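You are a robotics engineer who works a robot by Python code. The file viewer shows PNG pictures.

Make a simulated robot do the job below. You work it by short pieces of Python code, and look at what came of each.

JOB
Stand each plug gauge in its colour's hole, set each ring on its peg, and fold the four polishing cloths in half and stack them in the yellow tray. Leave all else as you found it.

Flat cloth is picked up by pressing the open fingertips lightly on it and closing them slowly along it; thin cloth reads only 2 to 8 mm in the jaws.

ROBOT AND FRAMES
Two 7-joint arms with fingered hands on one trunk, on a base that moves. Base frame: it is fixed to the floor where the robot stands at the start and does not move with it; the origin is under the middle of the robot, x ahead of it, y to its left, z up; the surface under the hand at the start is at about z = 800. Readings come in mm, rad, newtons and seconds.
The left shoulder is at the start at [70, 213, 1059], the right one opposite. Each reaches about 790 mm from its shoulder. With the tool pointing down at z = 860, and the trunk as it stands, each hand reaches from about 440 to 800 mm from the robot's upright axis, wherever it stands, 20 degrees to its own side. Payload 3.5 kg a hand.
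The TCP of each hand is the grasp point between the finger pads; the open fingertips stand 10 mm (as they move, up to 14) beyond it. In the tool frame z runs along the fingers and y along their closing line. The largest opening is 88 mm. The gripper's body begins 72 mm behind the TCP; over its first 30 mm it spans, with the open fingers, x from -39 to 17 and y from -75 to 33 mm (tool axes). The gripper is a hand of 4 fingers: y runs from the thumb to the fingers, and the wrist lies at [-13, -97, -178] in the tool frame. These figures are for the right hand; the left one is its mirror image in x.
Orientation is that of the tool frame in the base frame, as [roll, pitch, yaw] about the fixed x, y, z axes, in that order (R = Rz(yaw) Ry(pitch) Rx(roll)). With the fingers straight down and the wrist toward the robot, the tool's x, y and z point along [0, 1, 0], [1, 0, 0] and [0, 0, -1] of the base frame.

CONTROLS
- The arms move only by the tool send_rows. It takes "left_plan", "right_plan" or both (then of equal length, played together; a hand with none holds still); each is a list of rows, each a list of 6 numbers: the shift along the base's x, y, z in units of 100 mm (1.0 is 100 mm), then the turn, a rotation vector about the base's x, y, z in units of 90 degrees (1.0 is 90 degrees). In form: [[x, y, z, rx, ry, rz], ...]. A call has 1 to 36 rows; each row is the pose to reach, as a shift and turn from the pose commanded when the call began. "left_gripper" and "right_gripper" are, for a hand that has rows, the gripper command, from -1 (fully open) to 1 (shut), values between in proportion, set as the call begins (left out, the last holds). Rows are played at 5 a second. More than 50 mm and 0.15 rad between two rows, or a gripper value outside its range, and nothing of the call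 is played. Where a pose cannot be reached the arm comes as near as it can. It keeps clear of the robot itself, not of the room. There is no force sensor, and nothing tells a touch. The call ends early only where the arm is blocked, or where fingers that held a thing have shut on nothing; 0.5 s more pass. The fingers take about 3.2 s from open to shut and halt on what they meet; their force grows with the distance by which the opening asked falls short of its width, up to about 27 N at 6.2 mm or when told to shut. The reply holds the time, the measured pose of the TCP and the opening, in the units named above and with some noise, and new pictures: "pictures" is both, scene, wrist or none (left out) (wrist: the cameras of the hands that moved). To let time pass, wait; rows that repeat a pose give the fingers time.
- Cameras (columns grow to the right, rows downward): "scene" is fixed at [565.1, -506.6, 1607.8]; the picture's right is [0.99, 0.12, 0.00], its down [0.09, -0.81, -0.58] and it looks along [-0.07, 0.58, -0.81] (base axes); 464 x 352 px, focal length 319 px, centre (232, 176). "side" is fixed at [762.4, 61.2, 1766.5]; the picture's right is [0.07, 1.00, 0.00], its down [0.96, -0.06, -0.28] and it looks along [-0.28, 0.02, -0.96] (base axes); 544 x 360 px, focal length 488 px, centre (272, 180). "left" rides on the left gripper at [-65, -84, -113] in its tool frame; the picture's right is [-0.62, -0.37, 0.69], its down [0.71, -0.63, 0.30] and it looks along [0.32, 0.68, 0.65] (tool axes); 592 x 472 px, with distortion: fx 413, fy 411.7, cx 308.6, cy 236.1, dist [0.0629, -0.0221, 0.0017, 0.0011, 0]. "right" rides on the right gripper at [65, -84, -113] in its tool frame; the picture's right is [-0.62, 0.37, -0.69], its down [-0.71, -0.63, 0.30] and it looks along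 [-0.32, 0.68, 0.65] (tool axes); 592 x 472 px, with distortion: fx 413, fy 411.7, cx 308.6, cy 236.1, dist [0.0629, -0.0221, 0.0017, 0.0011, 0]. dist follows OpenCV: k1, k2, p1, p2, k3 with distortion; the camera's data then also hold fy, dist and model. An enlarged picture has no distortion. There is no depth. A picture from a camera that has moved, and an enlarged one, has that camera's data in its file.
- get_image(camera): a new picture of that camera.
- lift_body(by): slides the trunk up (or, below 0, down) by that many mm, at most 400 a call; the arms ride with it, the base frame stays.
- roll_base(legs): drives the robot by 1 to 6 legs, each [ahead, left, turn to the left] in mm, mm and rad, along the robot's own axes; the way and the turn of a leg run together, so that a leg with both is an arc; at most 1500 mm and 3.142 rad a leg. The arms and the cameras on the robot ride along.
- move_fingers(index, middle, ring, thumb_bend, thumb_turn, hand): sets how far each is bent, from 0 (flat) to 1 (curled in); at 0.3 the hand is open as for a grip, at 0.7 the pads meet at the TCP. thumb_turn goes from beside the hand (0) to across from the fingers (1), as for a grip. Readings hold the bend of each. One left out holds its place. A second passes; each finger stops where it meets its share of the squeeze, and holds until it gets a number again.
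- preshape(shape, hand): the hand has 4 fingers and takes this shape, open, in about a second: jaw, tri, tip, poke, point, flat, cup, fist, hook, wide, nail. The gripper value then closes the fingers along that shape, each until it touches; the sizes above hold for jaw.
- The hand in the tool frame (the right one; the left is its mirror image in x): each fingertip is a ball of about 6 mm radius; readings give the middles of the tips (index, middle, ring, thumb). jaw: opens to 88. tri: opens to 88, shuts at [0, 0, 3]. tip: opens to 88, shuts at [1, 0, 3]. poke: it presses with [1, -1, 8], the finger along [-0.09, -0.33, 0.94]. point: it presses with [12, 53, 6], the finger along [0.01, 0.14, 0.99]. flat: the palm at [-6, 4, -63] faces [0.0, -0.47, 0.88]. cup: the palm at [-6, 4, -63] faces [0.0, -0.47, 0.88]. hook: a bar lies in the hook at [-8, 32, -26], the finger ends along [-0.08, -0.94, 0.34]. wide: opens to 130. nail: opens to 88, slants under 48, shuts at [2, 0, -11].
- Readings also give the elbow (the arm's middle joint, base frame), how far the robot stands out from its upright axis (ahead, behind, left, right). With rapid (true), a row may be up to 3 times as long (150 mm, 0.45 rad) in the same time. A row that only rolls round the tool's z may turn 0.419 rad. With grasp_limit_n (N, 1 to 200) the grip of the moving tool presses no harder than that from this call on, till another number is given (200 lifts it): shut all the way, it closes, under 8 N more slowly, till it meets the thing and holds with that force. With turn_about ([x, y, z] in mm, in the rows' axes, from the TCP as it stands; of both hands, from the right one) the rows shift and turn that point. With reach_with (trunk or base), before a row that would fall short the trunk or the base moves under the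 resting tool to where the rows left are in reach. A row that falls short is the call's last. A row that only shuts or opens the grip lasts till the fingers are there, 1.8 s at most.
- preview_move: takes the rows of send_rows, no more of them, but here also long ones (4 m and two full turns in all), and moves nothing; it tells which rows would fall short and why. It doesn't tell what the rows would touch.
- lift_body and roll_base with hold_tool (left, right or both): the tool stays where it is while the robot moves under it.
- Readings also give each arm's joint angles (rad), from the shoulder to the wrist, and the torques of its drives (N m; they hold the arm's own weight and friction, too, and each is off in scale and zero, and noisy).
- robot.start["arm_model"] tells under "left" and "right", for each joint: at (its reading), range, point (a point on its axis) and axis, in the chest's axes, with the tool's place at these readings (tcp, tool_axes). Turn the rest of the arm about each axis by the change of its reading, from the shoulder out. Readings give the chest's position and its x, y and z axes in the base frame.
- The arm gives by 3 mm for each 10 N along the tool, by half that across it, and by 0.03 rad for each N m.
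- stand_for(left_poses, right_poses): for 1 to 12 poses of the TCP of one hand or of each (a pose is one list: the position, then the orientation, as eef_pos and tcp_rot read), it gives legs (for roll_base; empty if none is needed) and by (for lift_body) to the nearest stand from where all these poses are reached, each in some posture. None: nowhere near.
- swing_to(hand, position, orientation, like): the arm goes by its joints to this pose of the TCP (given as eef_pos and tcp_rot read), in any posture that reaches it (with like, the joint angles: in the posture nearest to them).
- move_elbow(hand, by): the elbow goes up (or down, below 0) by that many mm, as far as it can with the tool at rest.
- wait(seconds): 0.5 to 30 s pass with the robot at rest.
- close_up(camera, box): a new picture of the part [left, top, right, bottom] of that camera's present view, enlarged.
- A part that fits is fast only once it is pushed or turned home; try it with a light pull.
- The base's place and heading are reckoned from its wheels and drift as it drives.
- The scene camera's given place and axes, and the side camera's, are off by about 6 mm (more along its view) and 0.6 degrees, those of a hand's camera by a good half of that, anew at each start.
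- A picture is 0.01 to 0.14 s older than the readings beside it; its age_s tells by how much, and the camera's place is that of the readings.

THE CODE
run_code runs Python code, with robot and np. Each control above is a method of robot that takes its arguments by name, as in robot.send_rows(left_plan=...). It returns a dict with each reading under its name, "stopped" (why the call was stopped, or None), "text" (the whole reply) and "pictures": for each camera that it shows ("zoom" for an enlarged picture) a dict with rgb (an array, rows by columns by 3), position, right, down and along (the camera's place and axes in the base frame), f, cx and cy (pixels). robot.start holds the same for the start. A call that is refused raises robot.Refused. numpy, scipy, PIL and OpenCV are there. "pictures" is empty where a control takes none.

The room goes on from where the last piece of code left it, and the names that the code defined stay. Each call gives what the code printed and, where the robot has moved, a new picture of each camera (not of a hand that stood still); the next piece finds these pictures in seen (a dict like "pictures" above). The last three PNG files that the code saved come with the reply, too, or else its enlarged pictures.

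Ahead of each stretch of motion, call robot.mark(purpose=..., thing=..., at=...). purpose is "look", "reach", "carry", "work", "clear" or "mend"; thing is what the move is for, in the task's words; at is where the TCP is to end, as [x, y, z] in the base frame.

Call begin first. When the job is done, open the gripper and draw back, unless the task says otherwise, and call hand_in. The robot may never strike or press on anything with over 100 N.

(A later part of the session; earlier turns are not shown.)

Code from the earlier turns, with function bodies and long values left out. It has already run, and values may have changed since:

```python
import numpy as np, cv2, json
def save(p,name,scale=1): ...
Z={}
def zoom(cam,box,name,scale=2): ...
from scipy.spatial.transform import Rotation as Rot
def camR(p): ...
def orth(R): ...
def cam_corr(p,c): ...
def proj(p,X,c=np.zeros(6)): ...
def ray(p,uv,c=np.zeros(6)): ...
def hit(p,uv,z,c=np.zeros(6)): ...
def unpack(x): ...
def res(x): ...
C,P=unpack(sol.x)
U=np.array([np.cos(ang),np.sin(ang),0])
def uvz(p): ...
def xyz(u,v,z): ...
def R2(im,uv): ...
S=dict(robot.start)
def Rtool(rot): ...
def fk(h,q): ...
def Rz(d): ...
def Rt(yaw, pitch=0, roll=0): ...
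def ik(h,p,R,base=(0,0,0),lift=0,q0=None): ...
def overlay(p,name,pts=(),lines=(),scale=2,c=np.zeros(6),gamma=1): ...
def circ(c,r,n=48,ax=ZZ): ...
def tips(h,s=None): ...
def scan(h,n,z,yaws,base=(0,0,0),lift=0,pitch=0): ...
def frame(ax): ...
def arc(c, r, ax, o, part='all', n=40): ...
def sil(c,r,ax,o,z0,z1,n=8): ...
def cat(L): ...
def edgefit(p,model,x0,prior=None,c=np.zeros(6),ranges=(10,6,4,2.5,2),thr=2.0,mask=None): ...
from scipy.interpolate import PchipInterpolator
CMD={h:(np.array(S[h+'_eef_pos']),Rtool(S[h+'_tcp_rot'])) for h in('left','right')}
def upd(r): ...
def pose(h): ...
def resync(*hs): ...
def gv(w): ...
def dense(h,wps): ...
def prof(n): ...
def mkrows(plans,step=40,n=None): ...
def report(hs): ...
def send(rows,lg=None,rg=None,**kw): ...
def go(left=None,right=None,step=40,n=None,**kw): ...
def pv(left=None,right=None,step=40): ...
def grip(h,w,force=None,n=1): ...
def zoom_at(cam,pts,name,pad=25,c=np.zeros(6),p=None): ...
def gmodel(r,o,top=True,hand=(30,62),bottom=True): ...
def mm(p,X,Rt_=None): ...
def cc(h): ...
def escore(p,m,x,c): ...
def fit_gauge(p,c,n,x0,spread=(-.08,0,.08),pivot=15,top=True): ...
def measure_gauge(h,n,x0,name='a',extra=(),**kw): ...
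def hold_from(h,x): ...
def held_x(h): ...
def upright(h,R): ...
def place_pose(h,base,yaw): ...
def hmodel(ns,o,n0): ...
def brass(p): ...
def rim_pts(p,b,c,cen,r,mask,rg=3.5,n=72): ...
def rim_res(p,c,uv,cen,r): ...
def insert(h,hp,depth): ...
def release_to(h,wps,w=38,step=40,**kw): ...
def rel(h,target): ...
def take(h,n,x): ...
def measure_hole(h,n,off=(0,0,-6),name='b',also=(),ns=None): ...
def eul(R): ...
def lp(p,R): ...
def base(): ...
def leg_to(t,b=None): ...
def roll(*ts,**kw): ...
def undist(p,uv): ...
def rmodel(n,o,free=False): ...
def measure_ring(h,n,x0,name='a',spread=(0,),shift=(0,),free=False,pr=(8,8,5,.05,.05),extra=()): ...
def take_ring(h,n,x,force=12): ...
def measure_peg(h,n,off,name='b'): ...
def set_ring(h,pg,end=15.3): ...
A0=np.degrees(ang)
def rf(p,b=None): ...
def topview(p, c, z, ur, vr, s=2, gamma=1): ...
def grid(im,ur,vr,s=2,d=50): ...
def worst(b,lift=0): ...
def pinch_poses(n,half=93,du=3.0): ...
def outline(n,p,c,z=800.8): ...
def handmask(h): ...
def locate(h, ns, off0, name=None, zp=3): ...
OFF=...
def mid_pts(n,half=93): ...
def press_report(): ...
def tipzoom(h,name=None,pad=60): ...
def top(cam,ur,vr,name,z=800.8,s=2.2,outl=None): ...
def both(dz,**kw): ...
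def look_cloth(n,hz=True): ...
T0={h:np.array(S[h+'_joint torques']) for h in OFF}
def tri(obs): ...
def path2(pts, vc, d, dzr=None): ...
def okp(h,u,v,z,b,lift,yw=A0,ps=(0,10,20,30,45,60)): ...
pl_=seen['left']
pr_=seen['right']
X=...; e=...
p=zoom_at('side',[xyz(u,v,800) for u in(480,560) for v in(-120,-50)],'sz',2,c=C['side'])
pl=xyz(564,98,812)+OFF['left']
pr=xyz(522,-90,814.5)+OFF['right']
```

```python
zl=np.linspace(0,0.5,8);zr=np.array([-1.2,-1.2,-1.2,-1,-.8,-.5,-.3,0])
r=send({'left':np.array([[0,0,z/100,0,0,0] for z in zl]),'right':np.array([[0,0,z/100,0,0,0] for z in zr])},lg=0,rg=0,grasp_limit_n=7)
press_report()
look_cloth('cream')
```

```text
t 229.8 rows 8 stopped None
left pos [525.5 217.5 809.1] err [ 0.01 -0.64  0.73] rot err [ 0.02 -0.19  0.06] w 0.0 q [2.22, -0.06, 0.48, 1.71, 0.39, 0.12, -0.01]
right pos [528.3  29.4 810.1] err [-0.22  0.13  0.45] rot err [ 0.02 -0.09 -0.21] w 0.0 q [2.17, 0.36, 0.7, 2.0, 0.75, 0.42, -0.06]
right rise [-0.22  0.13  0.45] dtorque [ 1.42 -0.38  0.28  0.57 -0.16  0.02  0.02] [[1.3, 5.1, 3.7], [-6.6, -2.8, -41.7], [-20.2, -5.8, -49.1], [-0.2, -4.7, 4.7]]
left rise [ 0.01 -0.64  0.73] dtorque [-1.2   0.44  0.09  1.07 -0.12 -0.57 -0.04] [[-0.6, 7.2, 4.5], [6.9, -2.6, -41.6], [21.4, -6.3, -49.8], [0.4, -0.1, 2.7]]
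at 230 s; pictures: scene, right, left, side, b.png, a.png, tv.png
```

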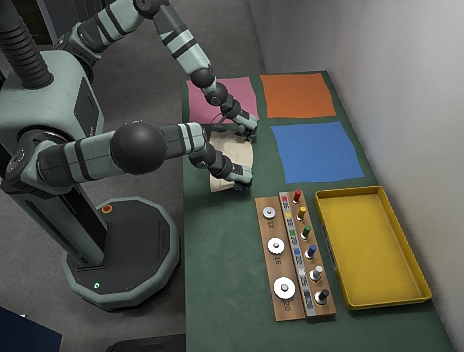

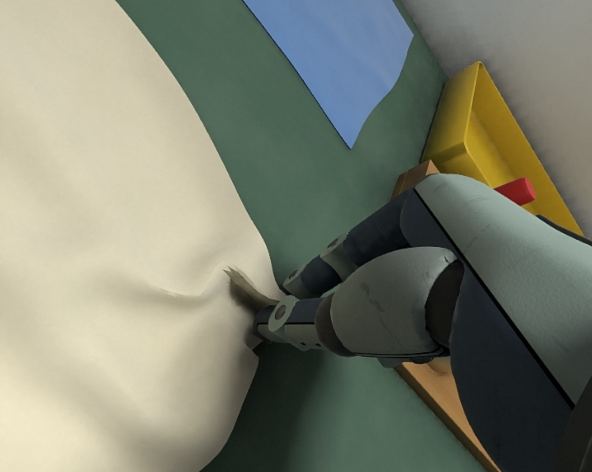

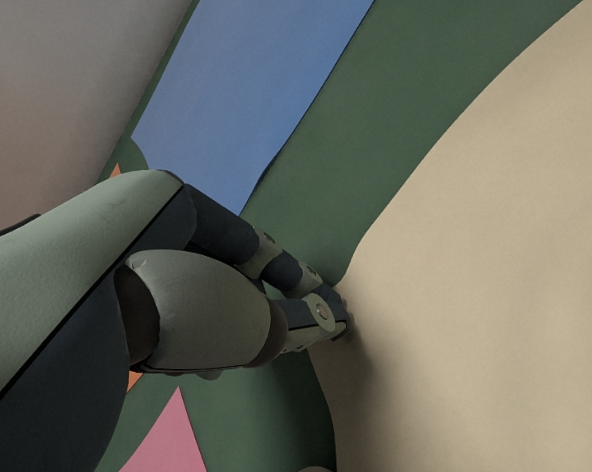

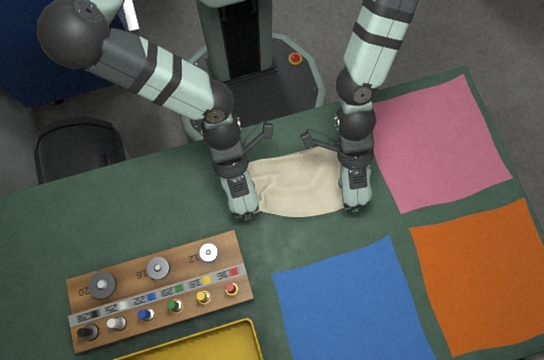

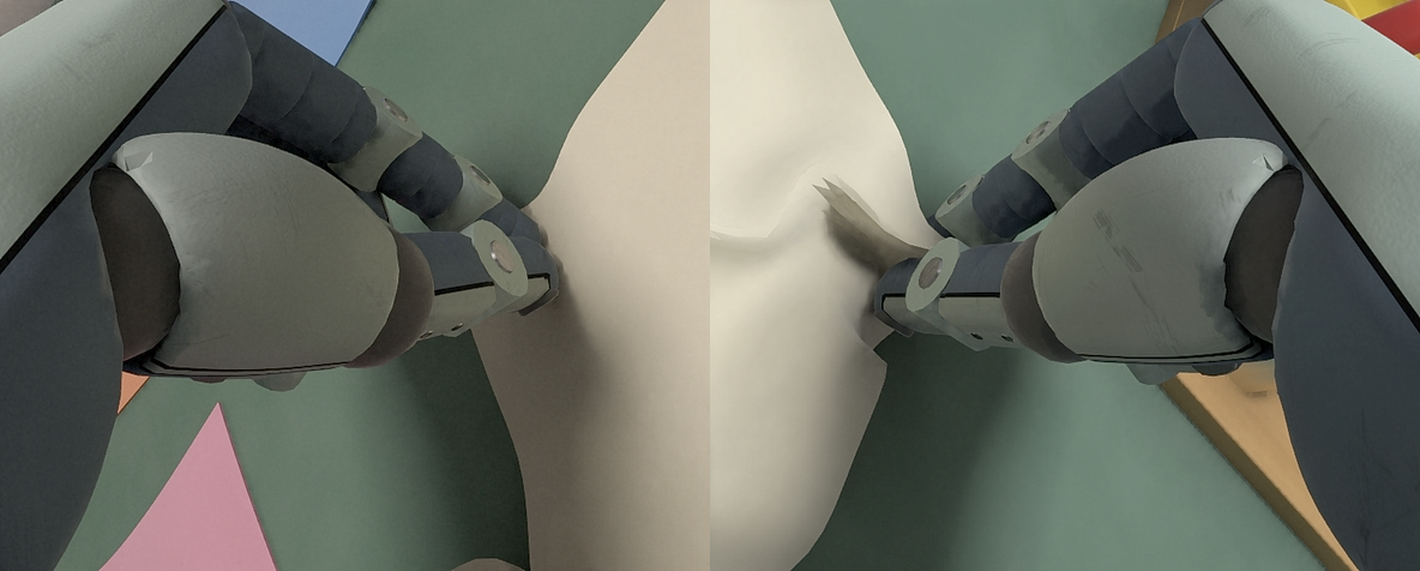

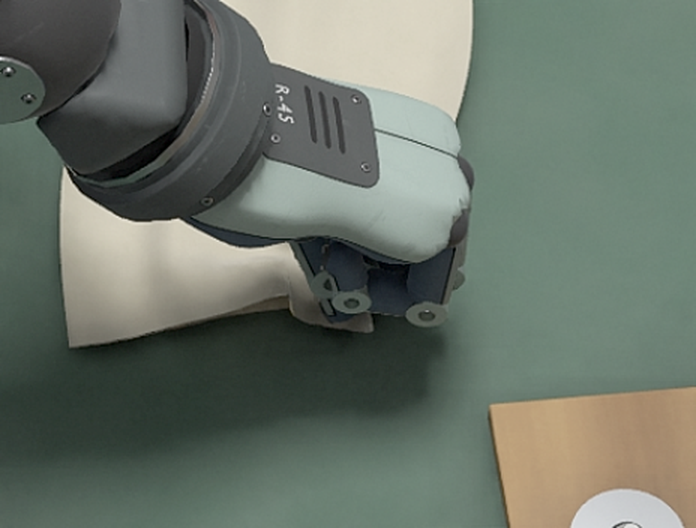

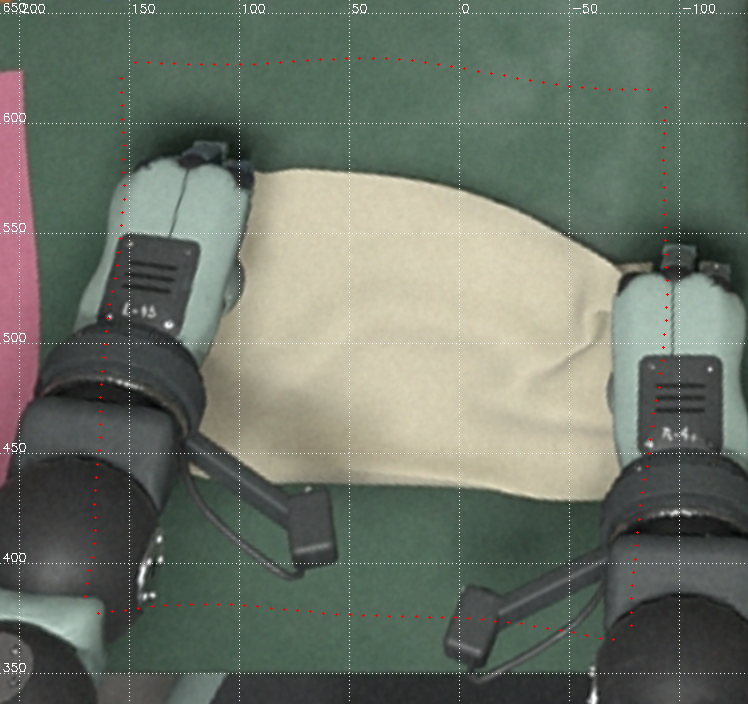

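```python
pl=xyz(548,99,820)+OFF['left']
robot.mark(purpose='mend',thing='cream polishing cloth',at=list(pl))
r=go(left=[CMD['left'][0]+[0,0,7],(pl,Rt(A0-4,0.2))],right=[CMD['right'][0]+[0,0,20]],n=6,lg=44)
print(S['left_fingertips'],S['right_fingertips'])
look_cloth('cream')
```

```text
t 231.6 rows 6 stopped None
left pos [509.5 214.5 816. ] err [-0.17 -1.05  0.13] rot err [-0.27 -0.11  0.13] w 43.6 q [2.26, -0.07, 0.51, 1.8, 0.46, 0.17, 0.11]
right pos [528.7  28.9 829.8] err [ 0.18 -0.37  0.15] rot err [ 0.02 -0.09 -0.21] w 0.0 q [2.21, 0.38, 0.73, 2.02, 0.79, 0.38, -0.06]
[[-0.9, 28.1, 3.8], [7.5, -3.1, -40.0], [21.4, -6.0, -47.2], [0.3, -28.4, 2.8]] [[6.7, 1.5, 3.3], [-8.2, -0.9, -47.8], [-20.5, -3.9, -54.9], [-3.0, -2.2, 3.3]]
at 232 s; pictures: scene, right, left, side, b.png, a.png, tv.png
```

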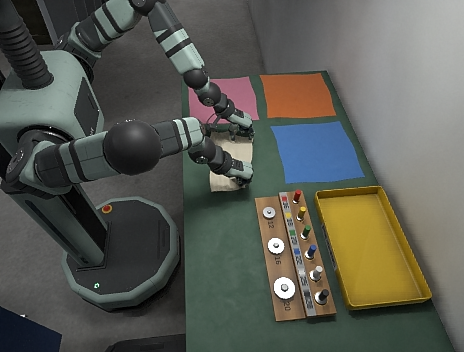

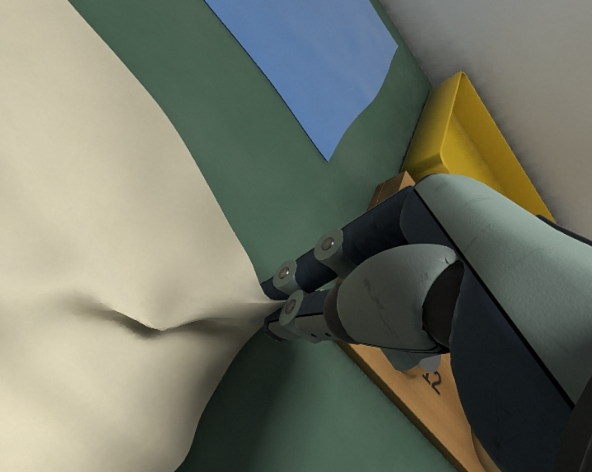

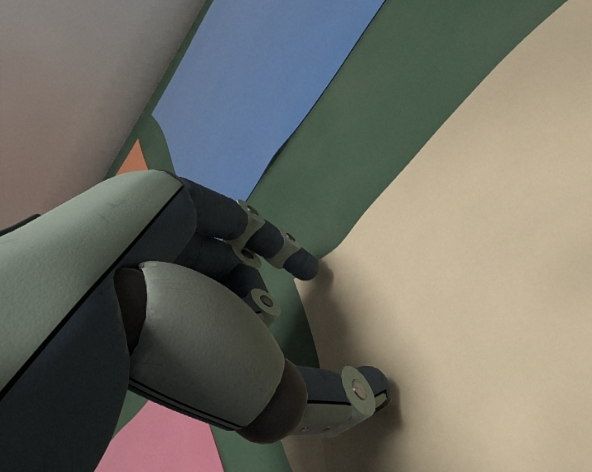

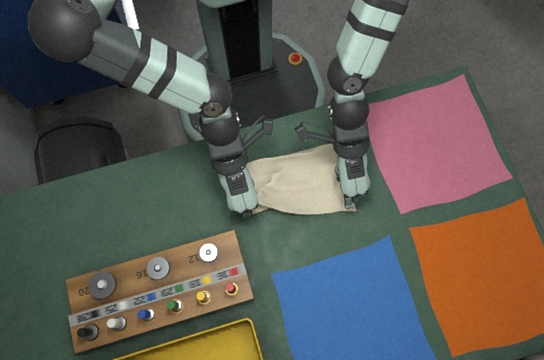

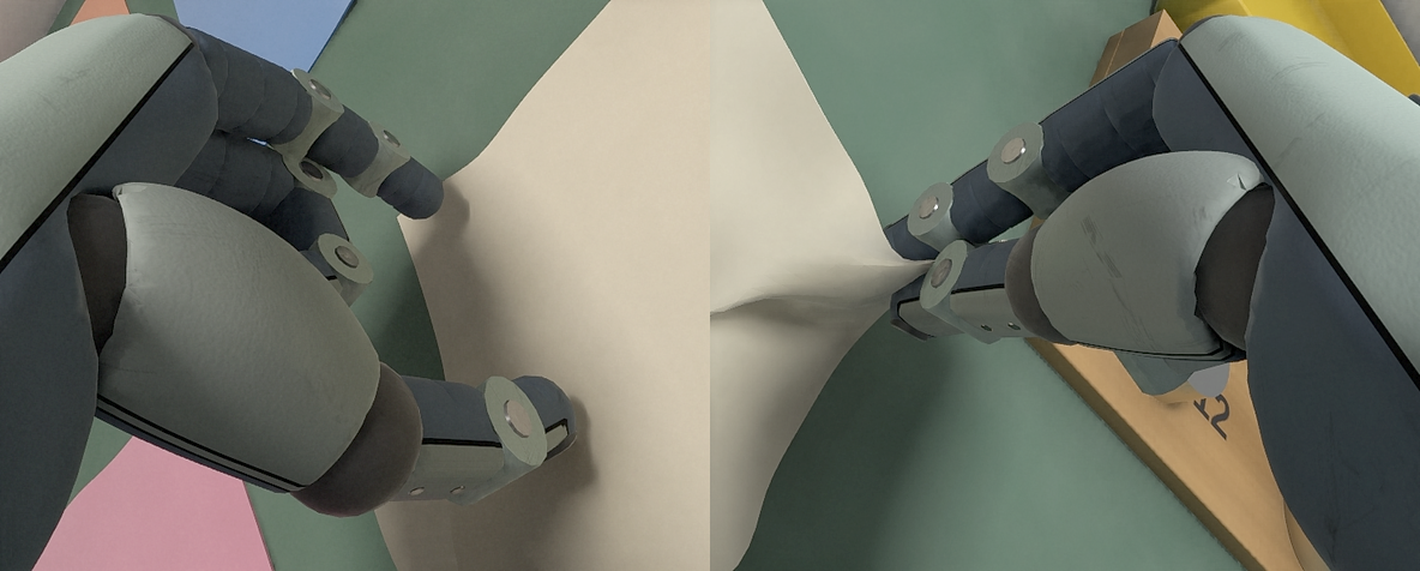

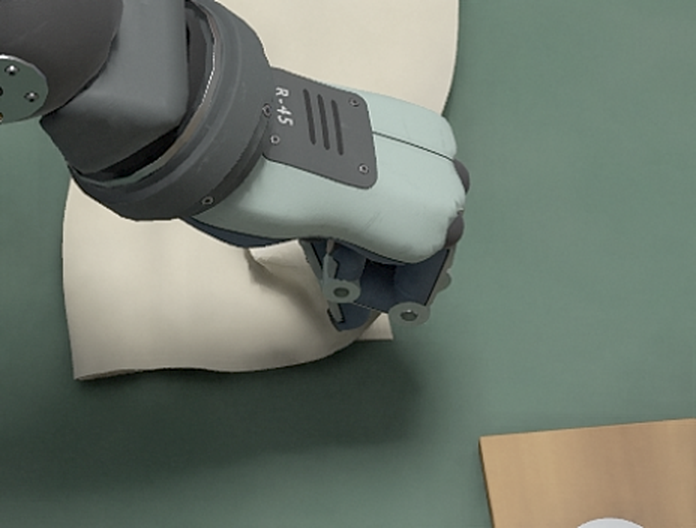

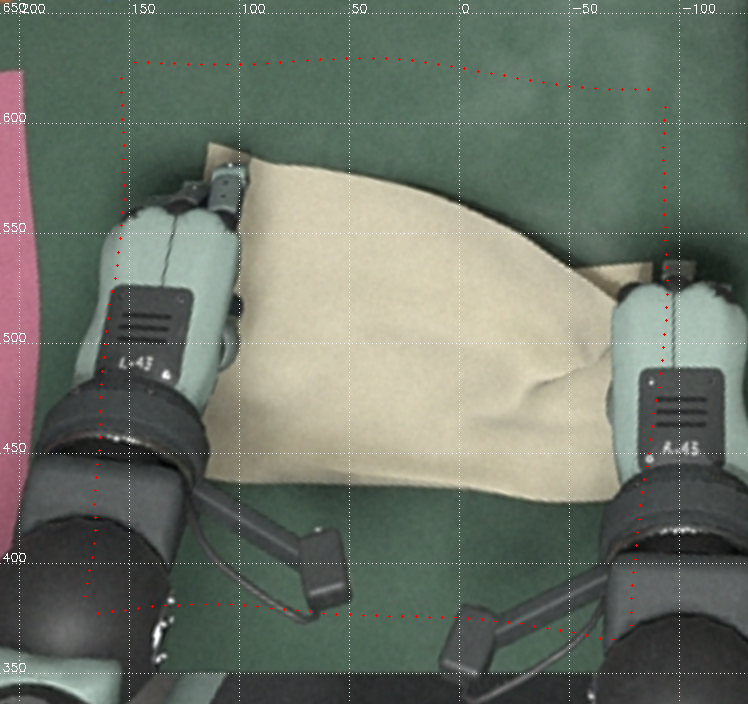

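```python
locate('left',['blue','pink','orange'],OFF['left'])
T0['left']=np.array(S['left_joint torques'])
pl=xyz(563,95,811.6)+OFF['left']
r=go(left=[(pl+[0,0,7],Rt(A0-6,0.3)),(pl,Rt(A0-6,0.3))],n=4)
press_report()
p0=zoom_at('left',tips('left')[[0,3]],'tmp',70,c=cc('left'))
r=send({'left':np.zeros((3,6))},lg=26,grasp_limit_n=7)
press_report()
p1=robot.close_up(camera='left',box=[200,180,500,460])['pictures']['zoom']
save((p0['rgb']/255.)**0.7*255,'a.png');save((p1['rgb']/255.)**0.7*255,'b.png',1.3)
top('side',(480,640),(20,190),'tv',s=4)
```

```text
left world offset [-1.11 -3.87 -4.67] (u,v) [-1.94 -3.52] rot [-0.35, 0.18, -0.43] (77, 295, 0.02)
t 232.7 rows 4 stopped None
left pos [524.5 214.4 808.8] err [-0.68 -0.6   1.33] rot err [-0.31  0.17  0.18] w 43.8 q [2.22, -0.08, 0.48, 1.72, 0.42, 0.14, 0.05]
right rise [-0.02 -0.27  0.45] dtorque [ 0.68 -0.81  0.48  0.07 -0.32  0.03  0.  ] [[6.7, 1.5, 3.3], [-8.2, -0.9, -47.8], [-20.5, -3.9, -54.9], [-3.0, -2.2, 3.3]]
left rise [-0.68 -0.6   1.33] dtorque [-0.38  0.39 -0.34  0.26 -0.17 -0.16 -0.07] [[-0.9, 28.1, 3.8], [7.5, -3.1, -40.0], [21.4, -6.0, -47.2], [-0.1, -29.6, 3.2]]
t 234.6 rows 3 stopped None
left pos [524.4 214.3 808.2] err [-0.78 -0.7   0.73] rot err [-0.27 -0.11  0.24] w 17.7 q [2.22, -0.08, 0.48, 1.73, 0.42, 0.15, 0.05]
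right rise [ 0.28 -0.17  0.25] dtorque [ 1.21 -0.54  0.52  0.18 -0.28  0.    0.  ] [[6.7, 1.5, 3.3], [-8.2, -0.9, -47.8], [-20.5, -3.9, -54.9], [-3.0, -2.2, 3.3]]
left rise [-0.78 -0.7   0.73] dtorque [ 0.62 -0.11 -0.03  0.71 -0.14 -0.22 -0.03] [[-1.4, 9.8, 1.7], [6.1, -3.5, -46.1], [21.6, -5.1, -51.7], [0.0, -14.3, 1.4]]
at 235 s; pictures: scene, left, side, a.png, b.png, tv.png
```

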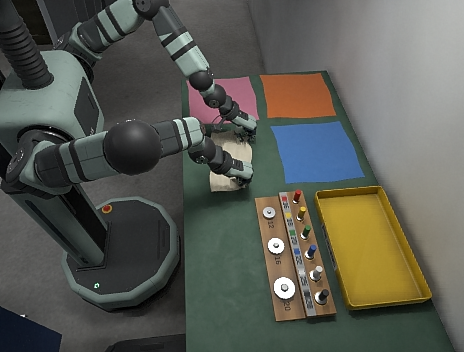

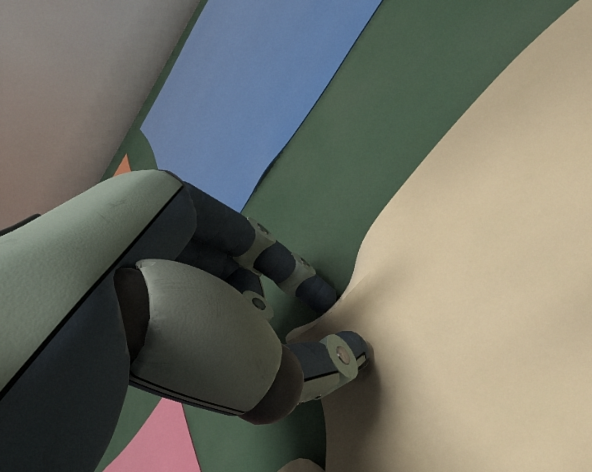

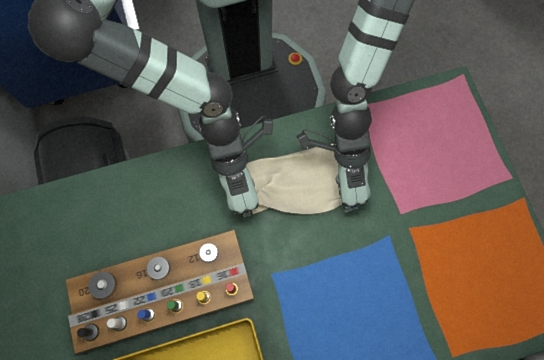

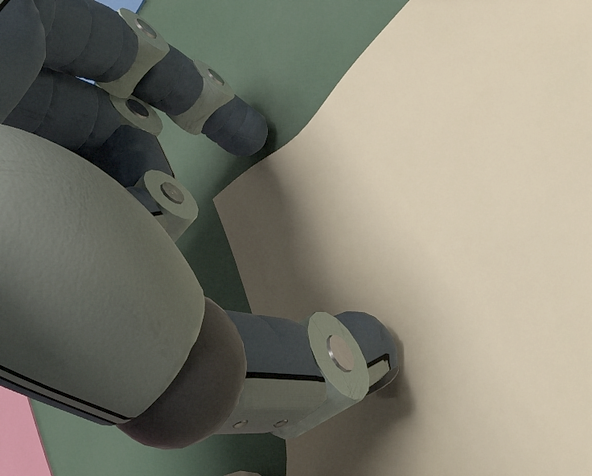

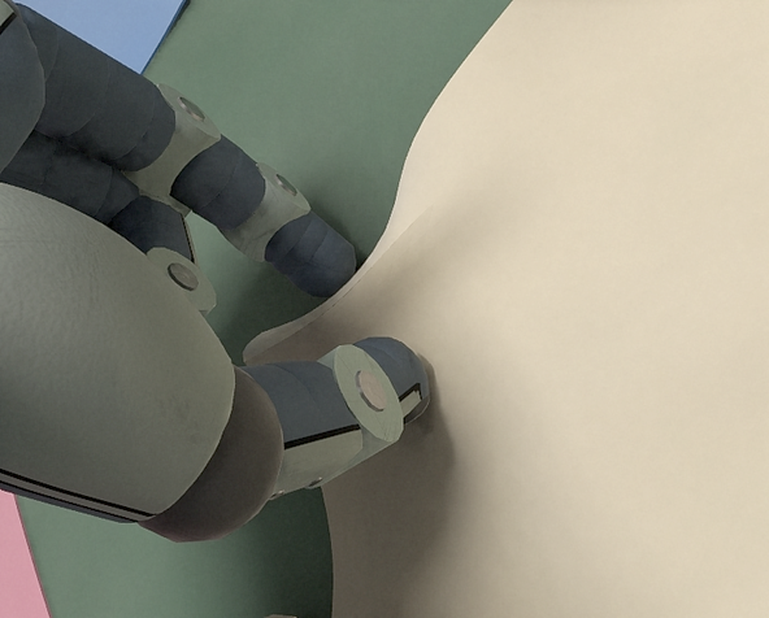

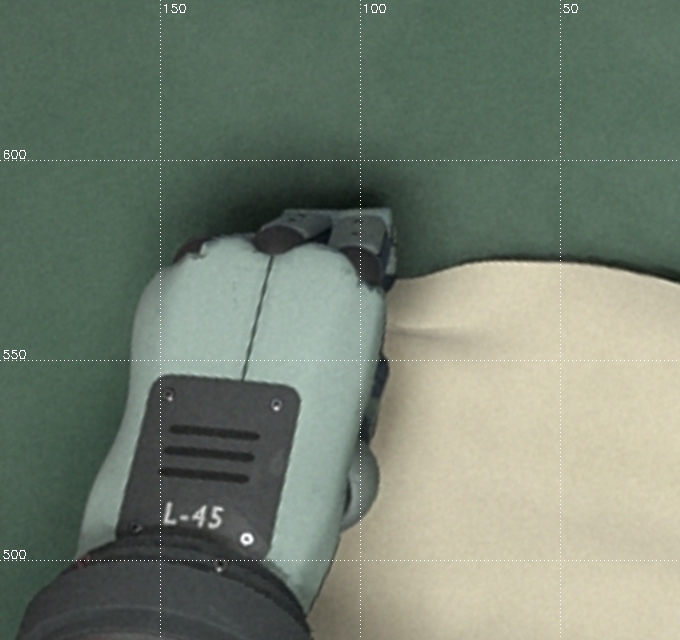

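```python
r=send({'left':np.zeros((4,6))},lg=0,grasp_limit_n=7)
print(S['left_fingertips'])
r=go(left=[CMD['left'][0]+[0,0,12],CMD['left'][0]+[0,0,42]-U*15],right=[CMD['right'][0]+[0,0,20]+U*3],n=6)
print(S['left_fingertips'],S['right_fingertips'])
look_cloth('cream')
```

```text
t 236.0 rows 4 stopped None
left pos [524.2 214.3 808. ] err [-0.98 -0.7   0.53] rot err [-0.27 -0.11  0.24] w 10.5 q [2.22, -0.08, 0.48, 1.73, 0.42, 0.15, 0.05]
[[-2.3, 2.7, 1.3], [6.8, -2.1, -48.5], [21.0, -4.0, -54.7], [-1.0, -9.2, 0.8]]
t 237.5 rows 6 stopped None
left pos [510.3 211.  849.6] err [-0.26 -0.65  0.13] rot err [-0.1  -0.15  0.24] w 8.6 q [2.35, -0.05, 0.52, 1.82, 0.44, 0.1, 0.08]
right pos [531.7  29.7 850.1] err [ 0.25 -0.24  0.45] rot err [ 0.02 -0.09 -0.21] w 0.0 q [2.26, 0.39, 0.74, 2.01, 0.8, 0.32, -0.07]
[[-1.7, 3.8, 2.6], [6.8, -2.1, -48.5], [21.1, -3.0, -54.5], [0.6, -8.9, 1.0]] [[6.7, 1.5, 3.3], [-8.2, -0.9, -47.8], [-20.5, -3.9, -54.9], [-3.0, -2.2, 3.3]]
at 239 s; pictures: scene, right, left, side, b.png, a.png, tv.png
```

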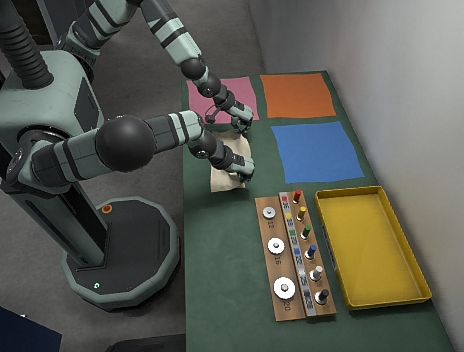

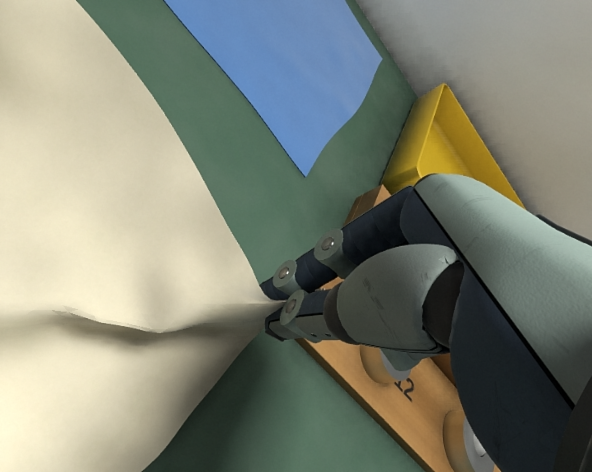

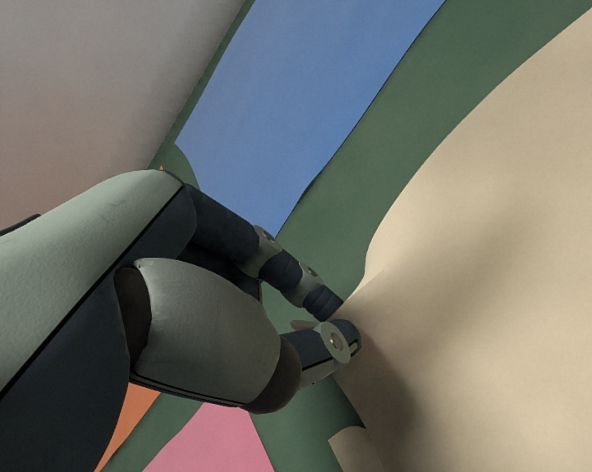

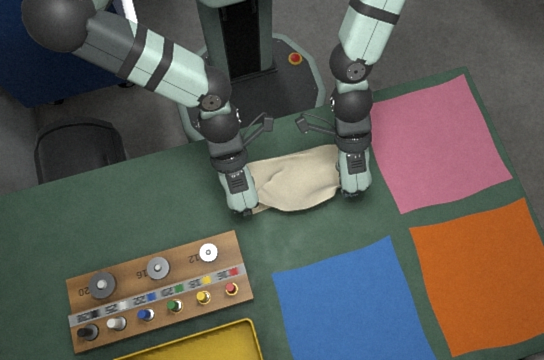

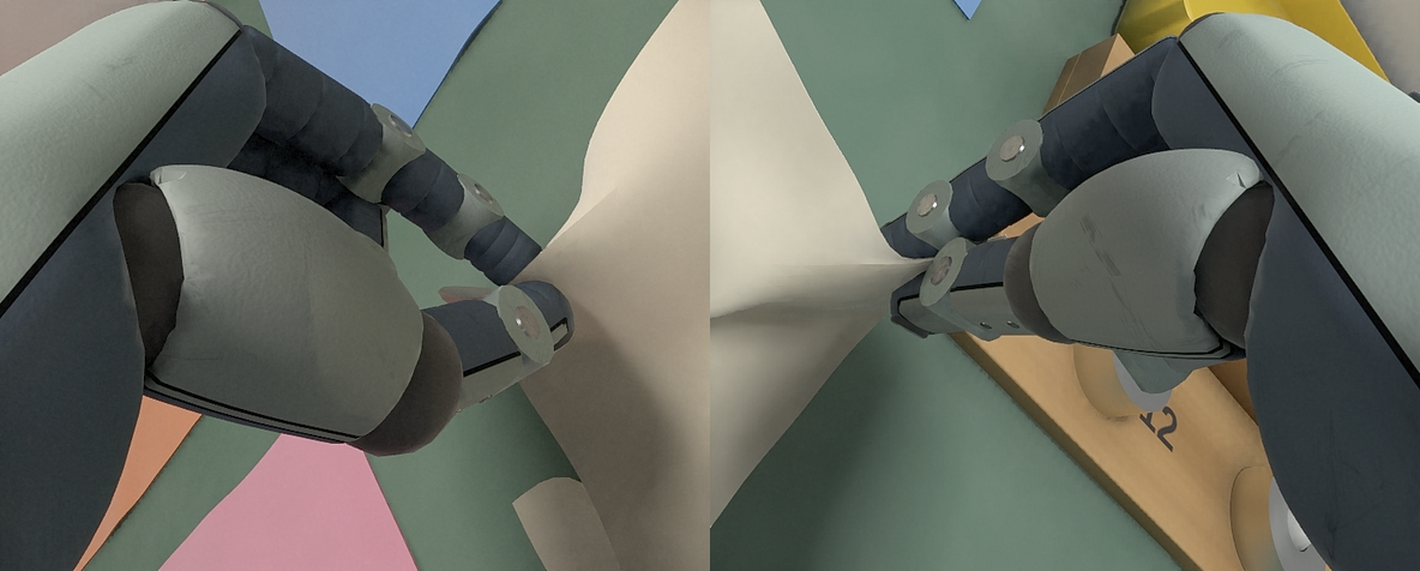

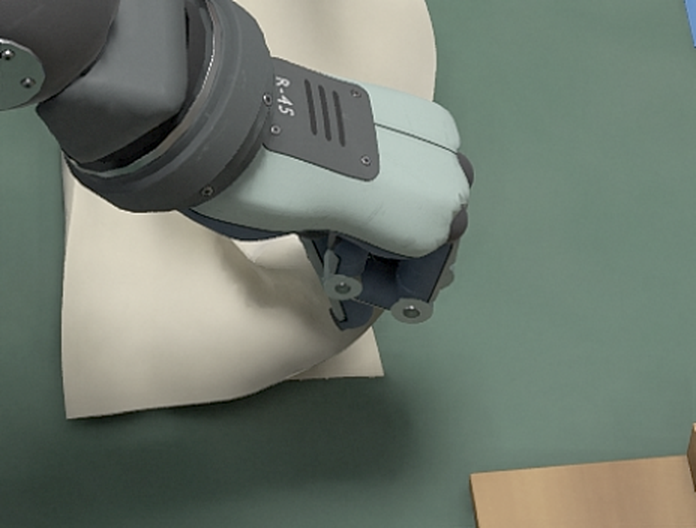

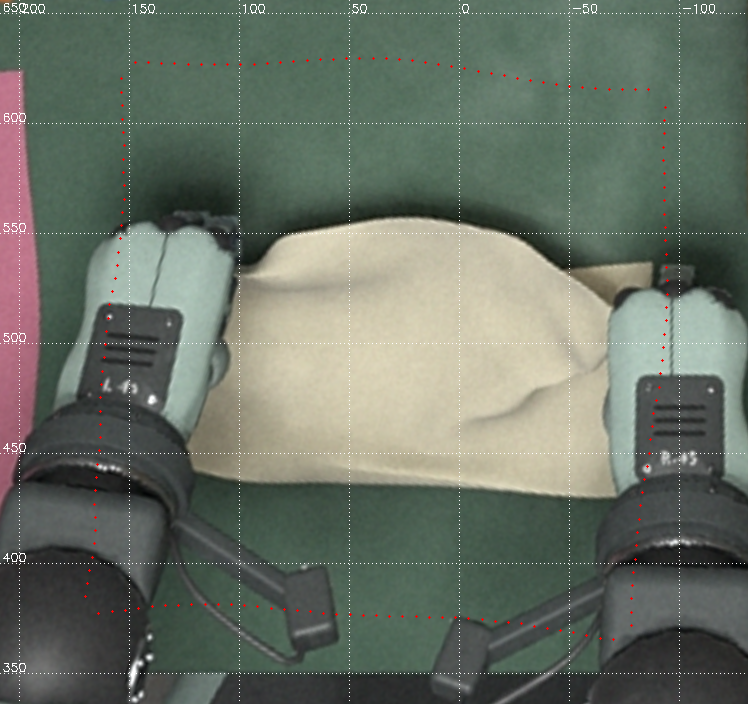

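```python
TS=np.r_[xyz(175,-90,0)[:2],A0-12]
def to_cur(p,yw,b1,b0=None):
    # pose p (world) at stand b1 -> same robot-relative pose at present stand
    b0=base() if b0 is None else b0
    q=Rz(b1[2]).T@(np.array(p)-np.r_[b1[:2],0]);return np.r_[b0[:2],0]+Rz(b0[2])@q,yw-b1[2]+b0[2]
D=202
W={}
for h,sg in(('left',1),('right',-1)):
    p,yw=to_cur(xyz(840,-305+sg*D/2,1130),A0,TS)
    W[h]=[(xyz(520,2+sg*97,930)+OFF[h],Rt(A0,8)),(xyz(560,-3+sg*100,1040)+OFF[h],Rt(A0+3,22)),(p+OFF[h],Rt(yw,32))]
    print(h,uvz(p))
pv(**W)
```

```text
left [ 673.76   74.17 1130.  ]
right [ 717.38 -123.07 1130.  ]
every row is in reach
left fingertips at the last pose, as now bent (base frame): [[642.0, 219.0, 1126.0], [609.0, 214.0, 1167.0], [600.0, 224.0, 1171.0], [631.0, 216.0, 1121.0]]
right fingertips at the last pose, as now bent (base frame): [[726.0, 48.0, 1124.0], [706.0, 22.0, 1165.0], [706.0, 7.0, 1170.0], [728.0, 38.0, 1122.0]]
at 240 s; pictures: scene, side
```

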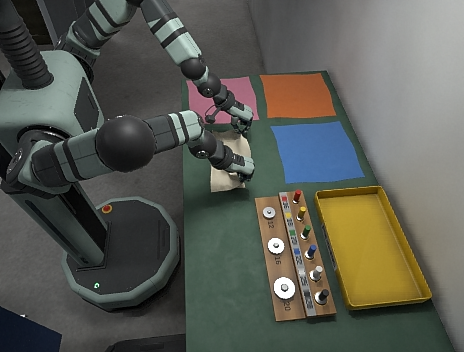

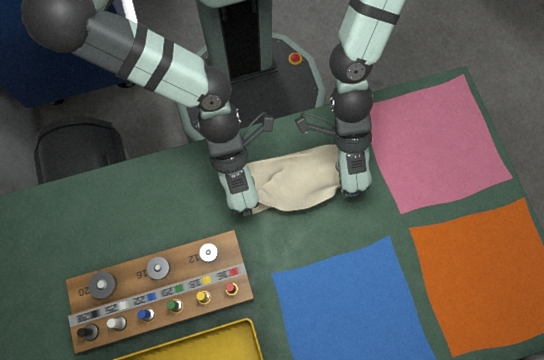

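```python
def state2():
    a=CMD['left'][0]-OFF['left'];b=CMD['right'][0]-OFF['right'];m=uvz((a+b)/2);d=uvz(a)-uvz(b)
    return np.r_[m,np.hypot(d[0],d[1]),np.degrees(np.arctan2(-d[0],d[1]))]
def rows2(keys,step=20,n=None):
    # keys: (u,v,z,spacing,line yaw rel. table,pitch[,dz left-right]) in true table frame; starts from present command
    s0=state2();dz0=(CMD['left'][0]-OFF['left'])[2]-(CMD['right'][0]-OFF['right'])[2]
    K=np.array([np.r_[s0,dz0]]+[np.r_[k[:5],k[6] if len(k)>6 else 0] for k in keys],float)
    RV={h:np.array([np.zeros(3)]+[Rot.from_matrix(Rt(A0+k[4],k[5])@CMD[h][1].T).as_rotvec() for k in keys]) for h in OFF}
    d=np.maximum(np.linalg.norm(np.diff(K[:,:3],axis=0),axis=1),np.maximum(*[np.linalg.norm(np.diff(RV[h],axis=0),axis=1)*200 for h in OFF]));s=np.r_[0,np.cumsum(np.maximum(d,1e-2))]
    m=n or 1
    while np.max(np.diff(np.r_[0,prof(m)]))*s[-1]>step: m+=1
    t=prof(m)*s[-1];Q=PchipInterpolator(s,K)(t);out={}
    for h,sg in(('left',1),('right',-1)):
        a=np.radians(Q[:,4]);P_=np.array([xyz(q[0]-sg*q[3]/2*np.sin(x),q[1]+sg*q[3]/2*np.cos(x),q[2]+sg*q[5]/2) for q,x in zip(Q,a)])+OFF[h]
        out[h]=np.c_[(P_-CMD[h][0])/100,PchipInterpolator(s,RV[h])(t)/(np.pi/2)]
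    return out
def pv2(rows):
    print(len(rows['left']),robot.preview_move(**{h+'_plan':k.tolist() for h,k in rows.items()})['text'].split('\n')[0:3])
def carry_key(u,v,z,D,pt,ts):
    p,yw=to_cur(xyz(u,v,z),A0,ts);q=uvz(p);return (q[0],q[1],z,D,yw-A0,pt)
print(state2())
ck=carry_key(840,-305,1130,203,32,TS)
rows=rows2([(520,2,920,196,-3,8),(555,-4,1060,203,3,24),ck],step=26)
pv2(rows)
robot.mark(purpose='carry',thing='cream polishing cloth',at=list(xyz(870,-406,820)))
r=send(rows)
print(S['left_fingertips'],S['right_fingertips'])
def hang_pics():
    s=state2();pts=[xyz(s[0]+a,s[1]+b,z) for a in(-40,40) for b in(-140,140) for z in(s[2]+10,max(s[2]-260,800))]
    p=zoom_at('scene',pts,'a',8,c=C['scene']);save((p['rgb']/255.)**0.7*255,'a.png',1.5)
    p=zoom_at('side',pts,'b',8,c=C['side']);save((p['rgb']/255.)**0.7*255,'b.png',1.5)
hang_pics()
```

```text
[536.5    2.5  854.05 186.42  -7.09]
17 ['every row is in reach', 'left fingertips at the last pose, as now bent (base frame): [[641.0, 219.0, 1126.0], [609.0, 214.0, 1167.0], [599.0, 225.0, 1171.0], [631.0, 216.0, 1121.0]]', 'right fingertips at the last pose, as now bent (base frame): [[727.0, 48.0, 1124.0], [706.0, 21.0, 1165.0], [706.0, 7.0, 1170.0], [728.0, 37.0, 1122.0]]']
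t 245.0 rows 17 stopped None
left pos [ 637.6  219.5 1126.1] err [ 0.01 -0.33  0.23] rot err [-0.08 -0.23 -0.3 ] w 8.7 q [2.55, -0.27, 0.57, 1.22, 0.8, -0.09, 0.13]
right pos [ 727.3   39.9 1125.2] err [ 0.73 -0.23  0.05] rot err [ 0.1  -0.08 -0.01] w 0.0 q [2.39, 0.45, 0.78, 1.28, 0.42, -0.01, -0.73]
[[-1.7, 3.8, 2.6], [6.8, -2.1, -48.5], [21.1, -3.0, -54.5], [-0.5, -9.3, 0.4]] [[6.7, 1.5, 3.3], [-8.2, -0.9, -47.8], [-20.5, -3.9, -54.9], [-3.4, -1.0, 2.5]]
at 246 s; pictures: scene, right, left, side, a.png, b.png
```

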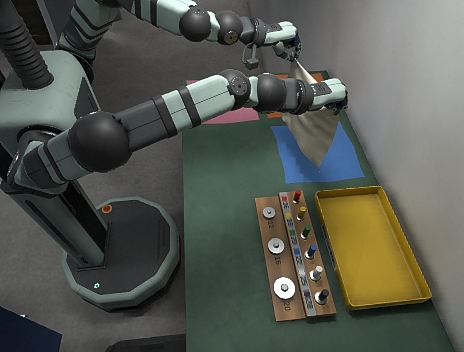

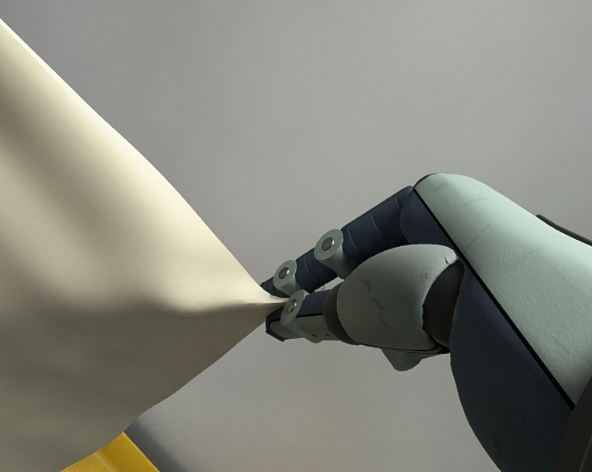

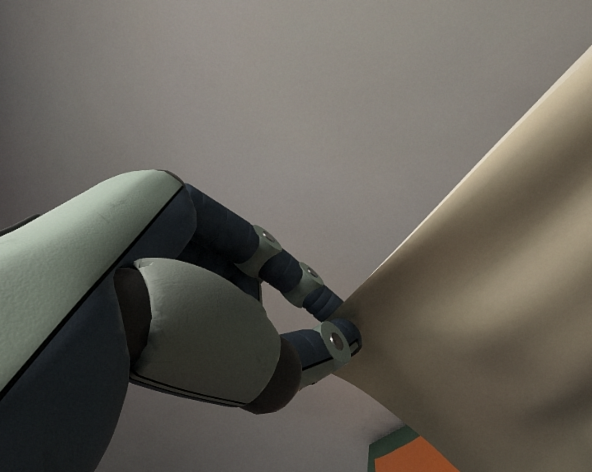

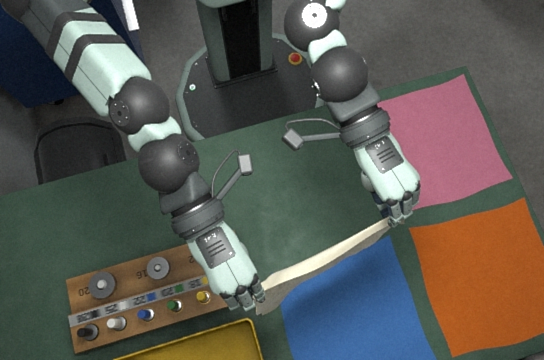

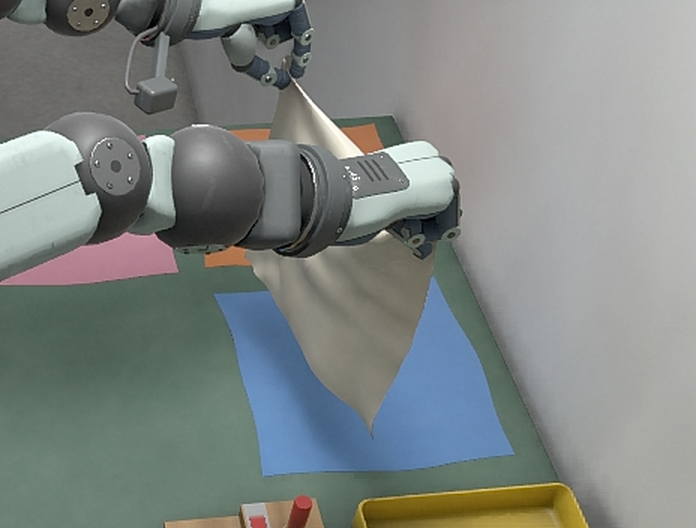

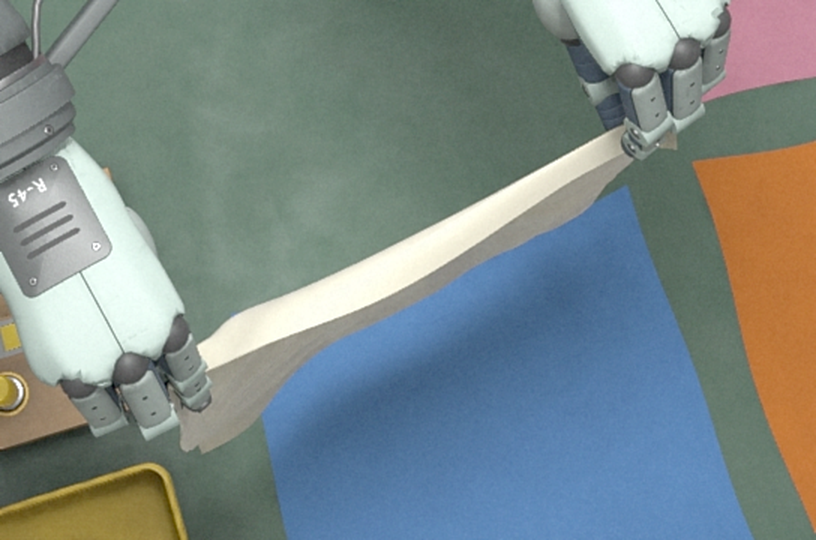

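```python
for uv in [(201,451),(185,449)]:
    X,e=tri([(Z['a'],(372/1.5,438/1.5),C['scene']),(Z['b'],np.array(uv)/1.5,C['side'])]);print(uvz(X),e)
print(state2(), S['stands out'], base(), leg_to(TS))
p=zoom('scene',[0,100,260,352],'sc',1.5)
```

```text
[ 734.02 -124.45  903.43] [0.9, 0.9]
[ 730.51 -131.47  912.81] [0.4, 0.4]
[ 695.57  -24.45 1130.    203.     12.47] [740.0, 260.0, 280.0, 400.0] [-9.5  40.8  13.35] [187.8993829029216, -113.85245037225535, -0.217632386194993]
sc 446.1 324.1 106.2 (352, 464, 3)
at 246 s; pictures: sc.png
```

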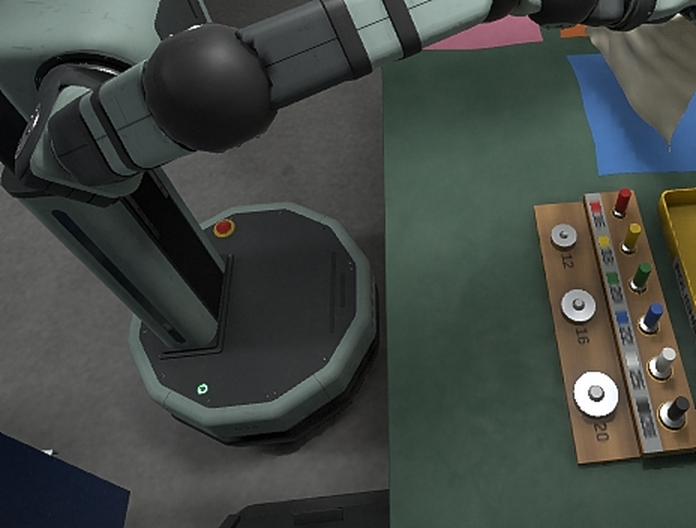

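```python
r=roll(tuple(TS))
print(state2(),S['left_fingertips'],S['right_fingertips'])
hang_pics()
```

```text
legs [[187.9, -113.85, -0.22]] took 4.4 stopped None base [190.   -54.2    0.52]
left pos [ 861.9  -24.4 1126.8] err [0. 0. 0.] rot err [0. 0. 0.] w 8.7 q [2.49, -0.2, 0.72, 1.17, 0.94, -0.0, 0.01]
right pos [ 908.5 -219.7 1125.7] err [0. 0. 0.] rot err [0. 0. 0.] w 0.0 q [2.39, 0.45, 0.78, 1.28, 0.42, -0.01, -0.73]
[ 837.4  -315.42 1130.74  203.98   -0.27] [[-1.7, 3.8, 2.6], [6.8, -2.1, -48.5], [21.1, -3.0, -54.5], [-0.5, -9.3, 0.4]] [[6.7, 1.5, 3.3], [-8.2, -0.9, -47.8], [-20.5, -3.9, -54.9], [-3.4, -1.0, 2.5]]
at 250 s; pictures: scene, right, left, side, a.png, b.png
```

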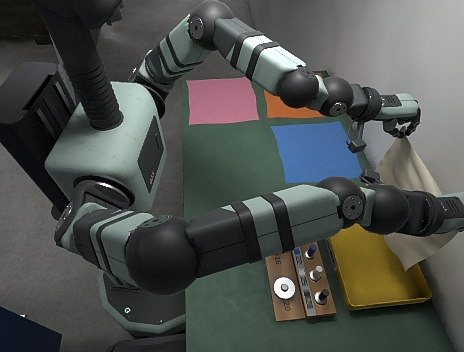

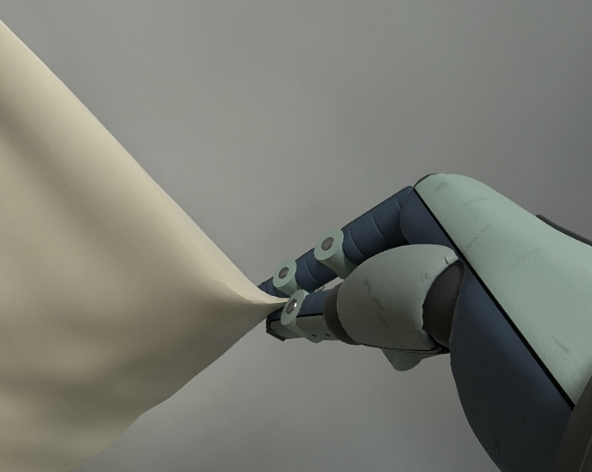

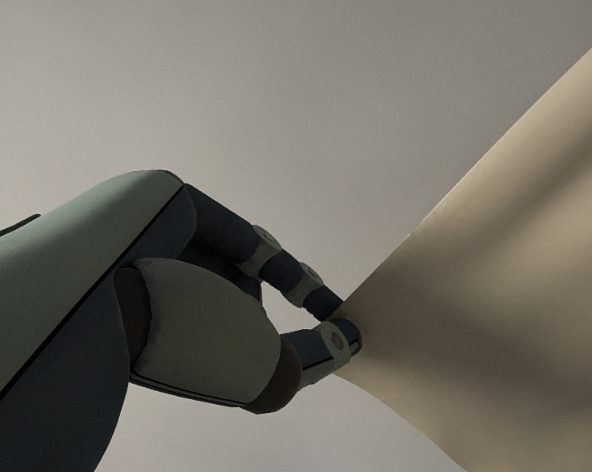

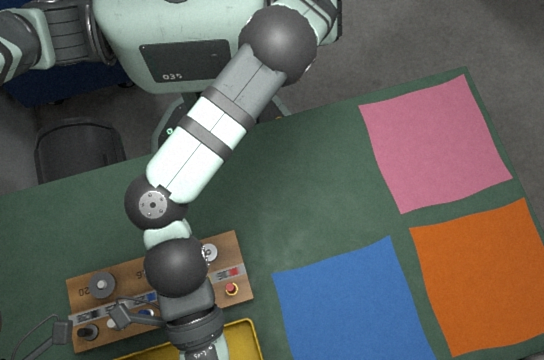

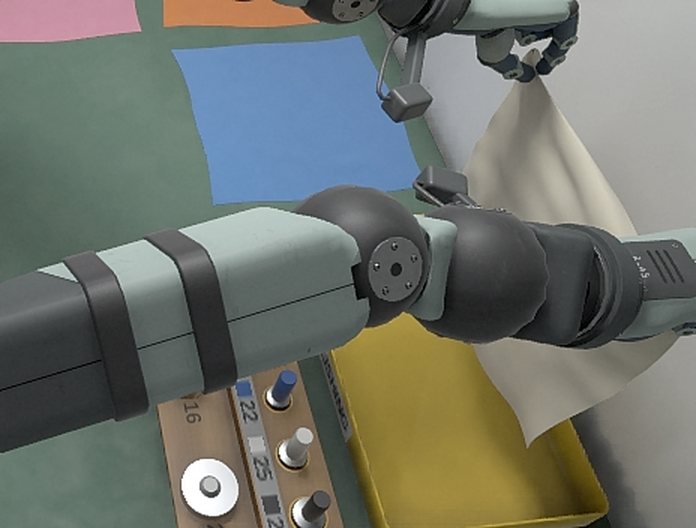

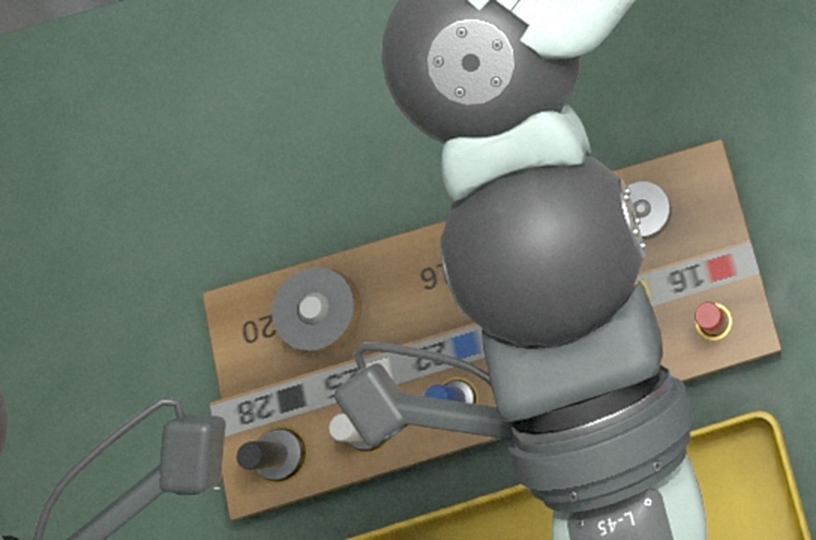

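```python
print('corner',uvz(hit(Z['a'],np.array([528,446])/1.5,903,C['scene'])))
T=tips('left')[[0,3]]-OFF['left']
p=zoom_at('scene',T,'t',20,c=C['scene']);uv=proj(p,T,C['scene']);im=p['rgb'].copy()
for a in uv: cv2.circle(im,(int(a[0]),int(a[1])),3,(255,0,0),-1)
save(im,'t.png',1.5)
vc=-306
keys1=[(888,vc,1088,204,0,32),(896,vc,1050,204,0,30),(880,vc,1033,204,0,28),(855,vc,1014,204,0,25),(810,vc,968,204,0,20),(768,vc,924,204,0,15),(757,vc,909,204,0,13)]
rows=rows2(keys1,step=14);pv2(rows)
```

```text
corner [ 842.02 -418.79  903.  ]
25 ['every row is in reach', 'left fingertips at the last pose, as now bent (base frame): [[785.0, -35.0, 903.0], [767.0, -30.0, 952.0], [762.0, -17.0, 957.0], [773.0, -37.0, 901.0]]', 'right fingertips at the last pose, as now bent (base frame): [[829.0, -221.0, 901.0], [819.0, -239.0, 950.0], [817.0, -253.0, 956.0], [829.0, -232.0, 901.0]]']
at 252 s; pictures: scene, side, t.png
```

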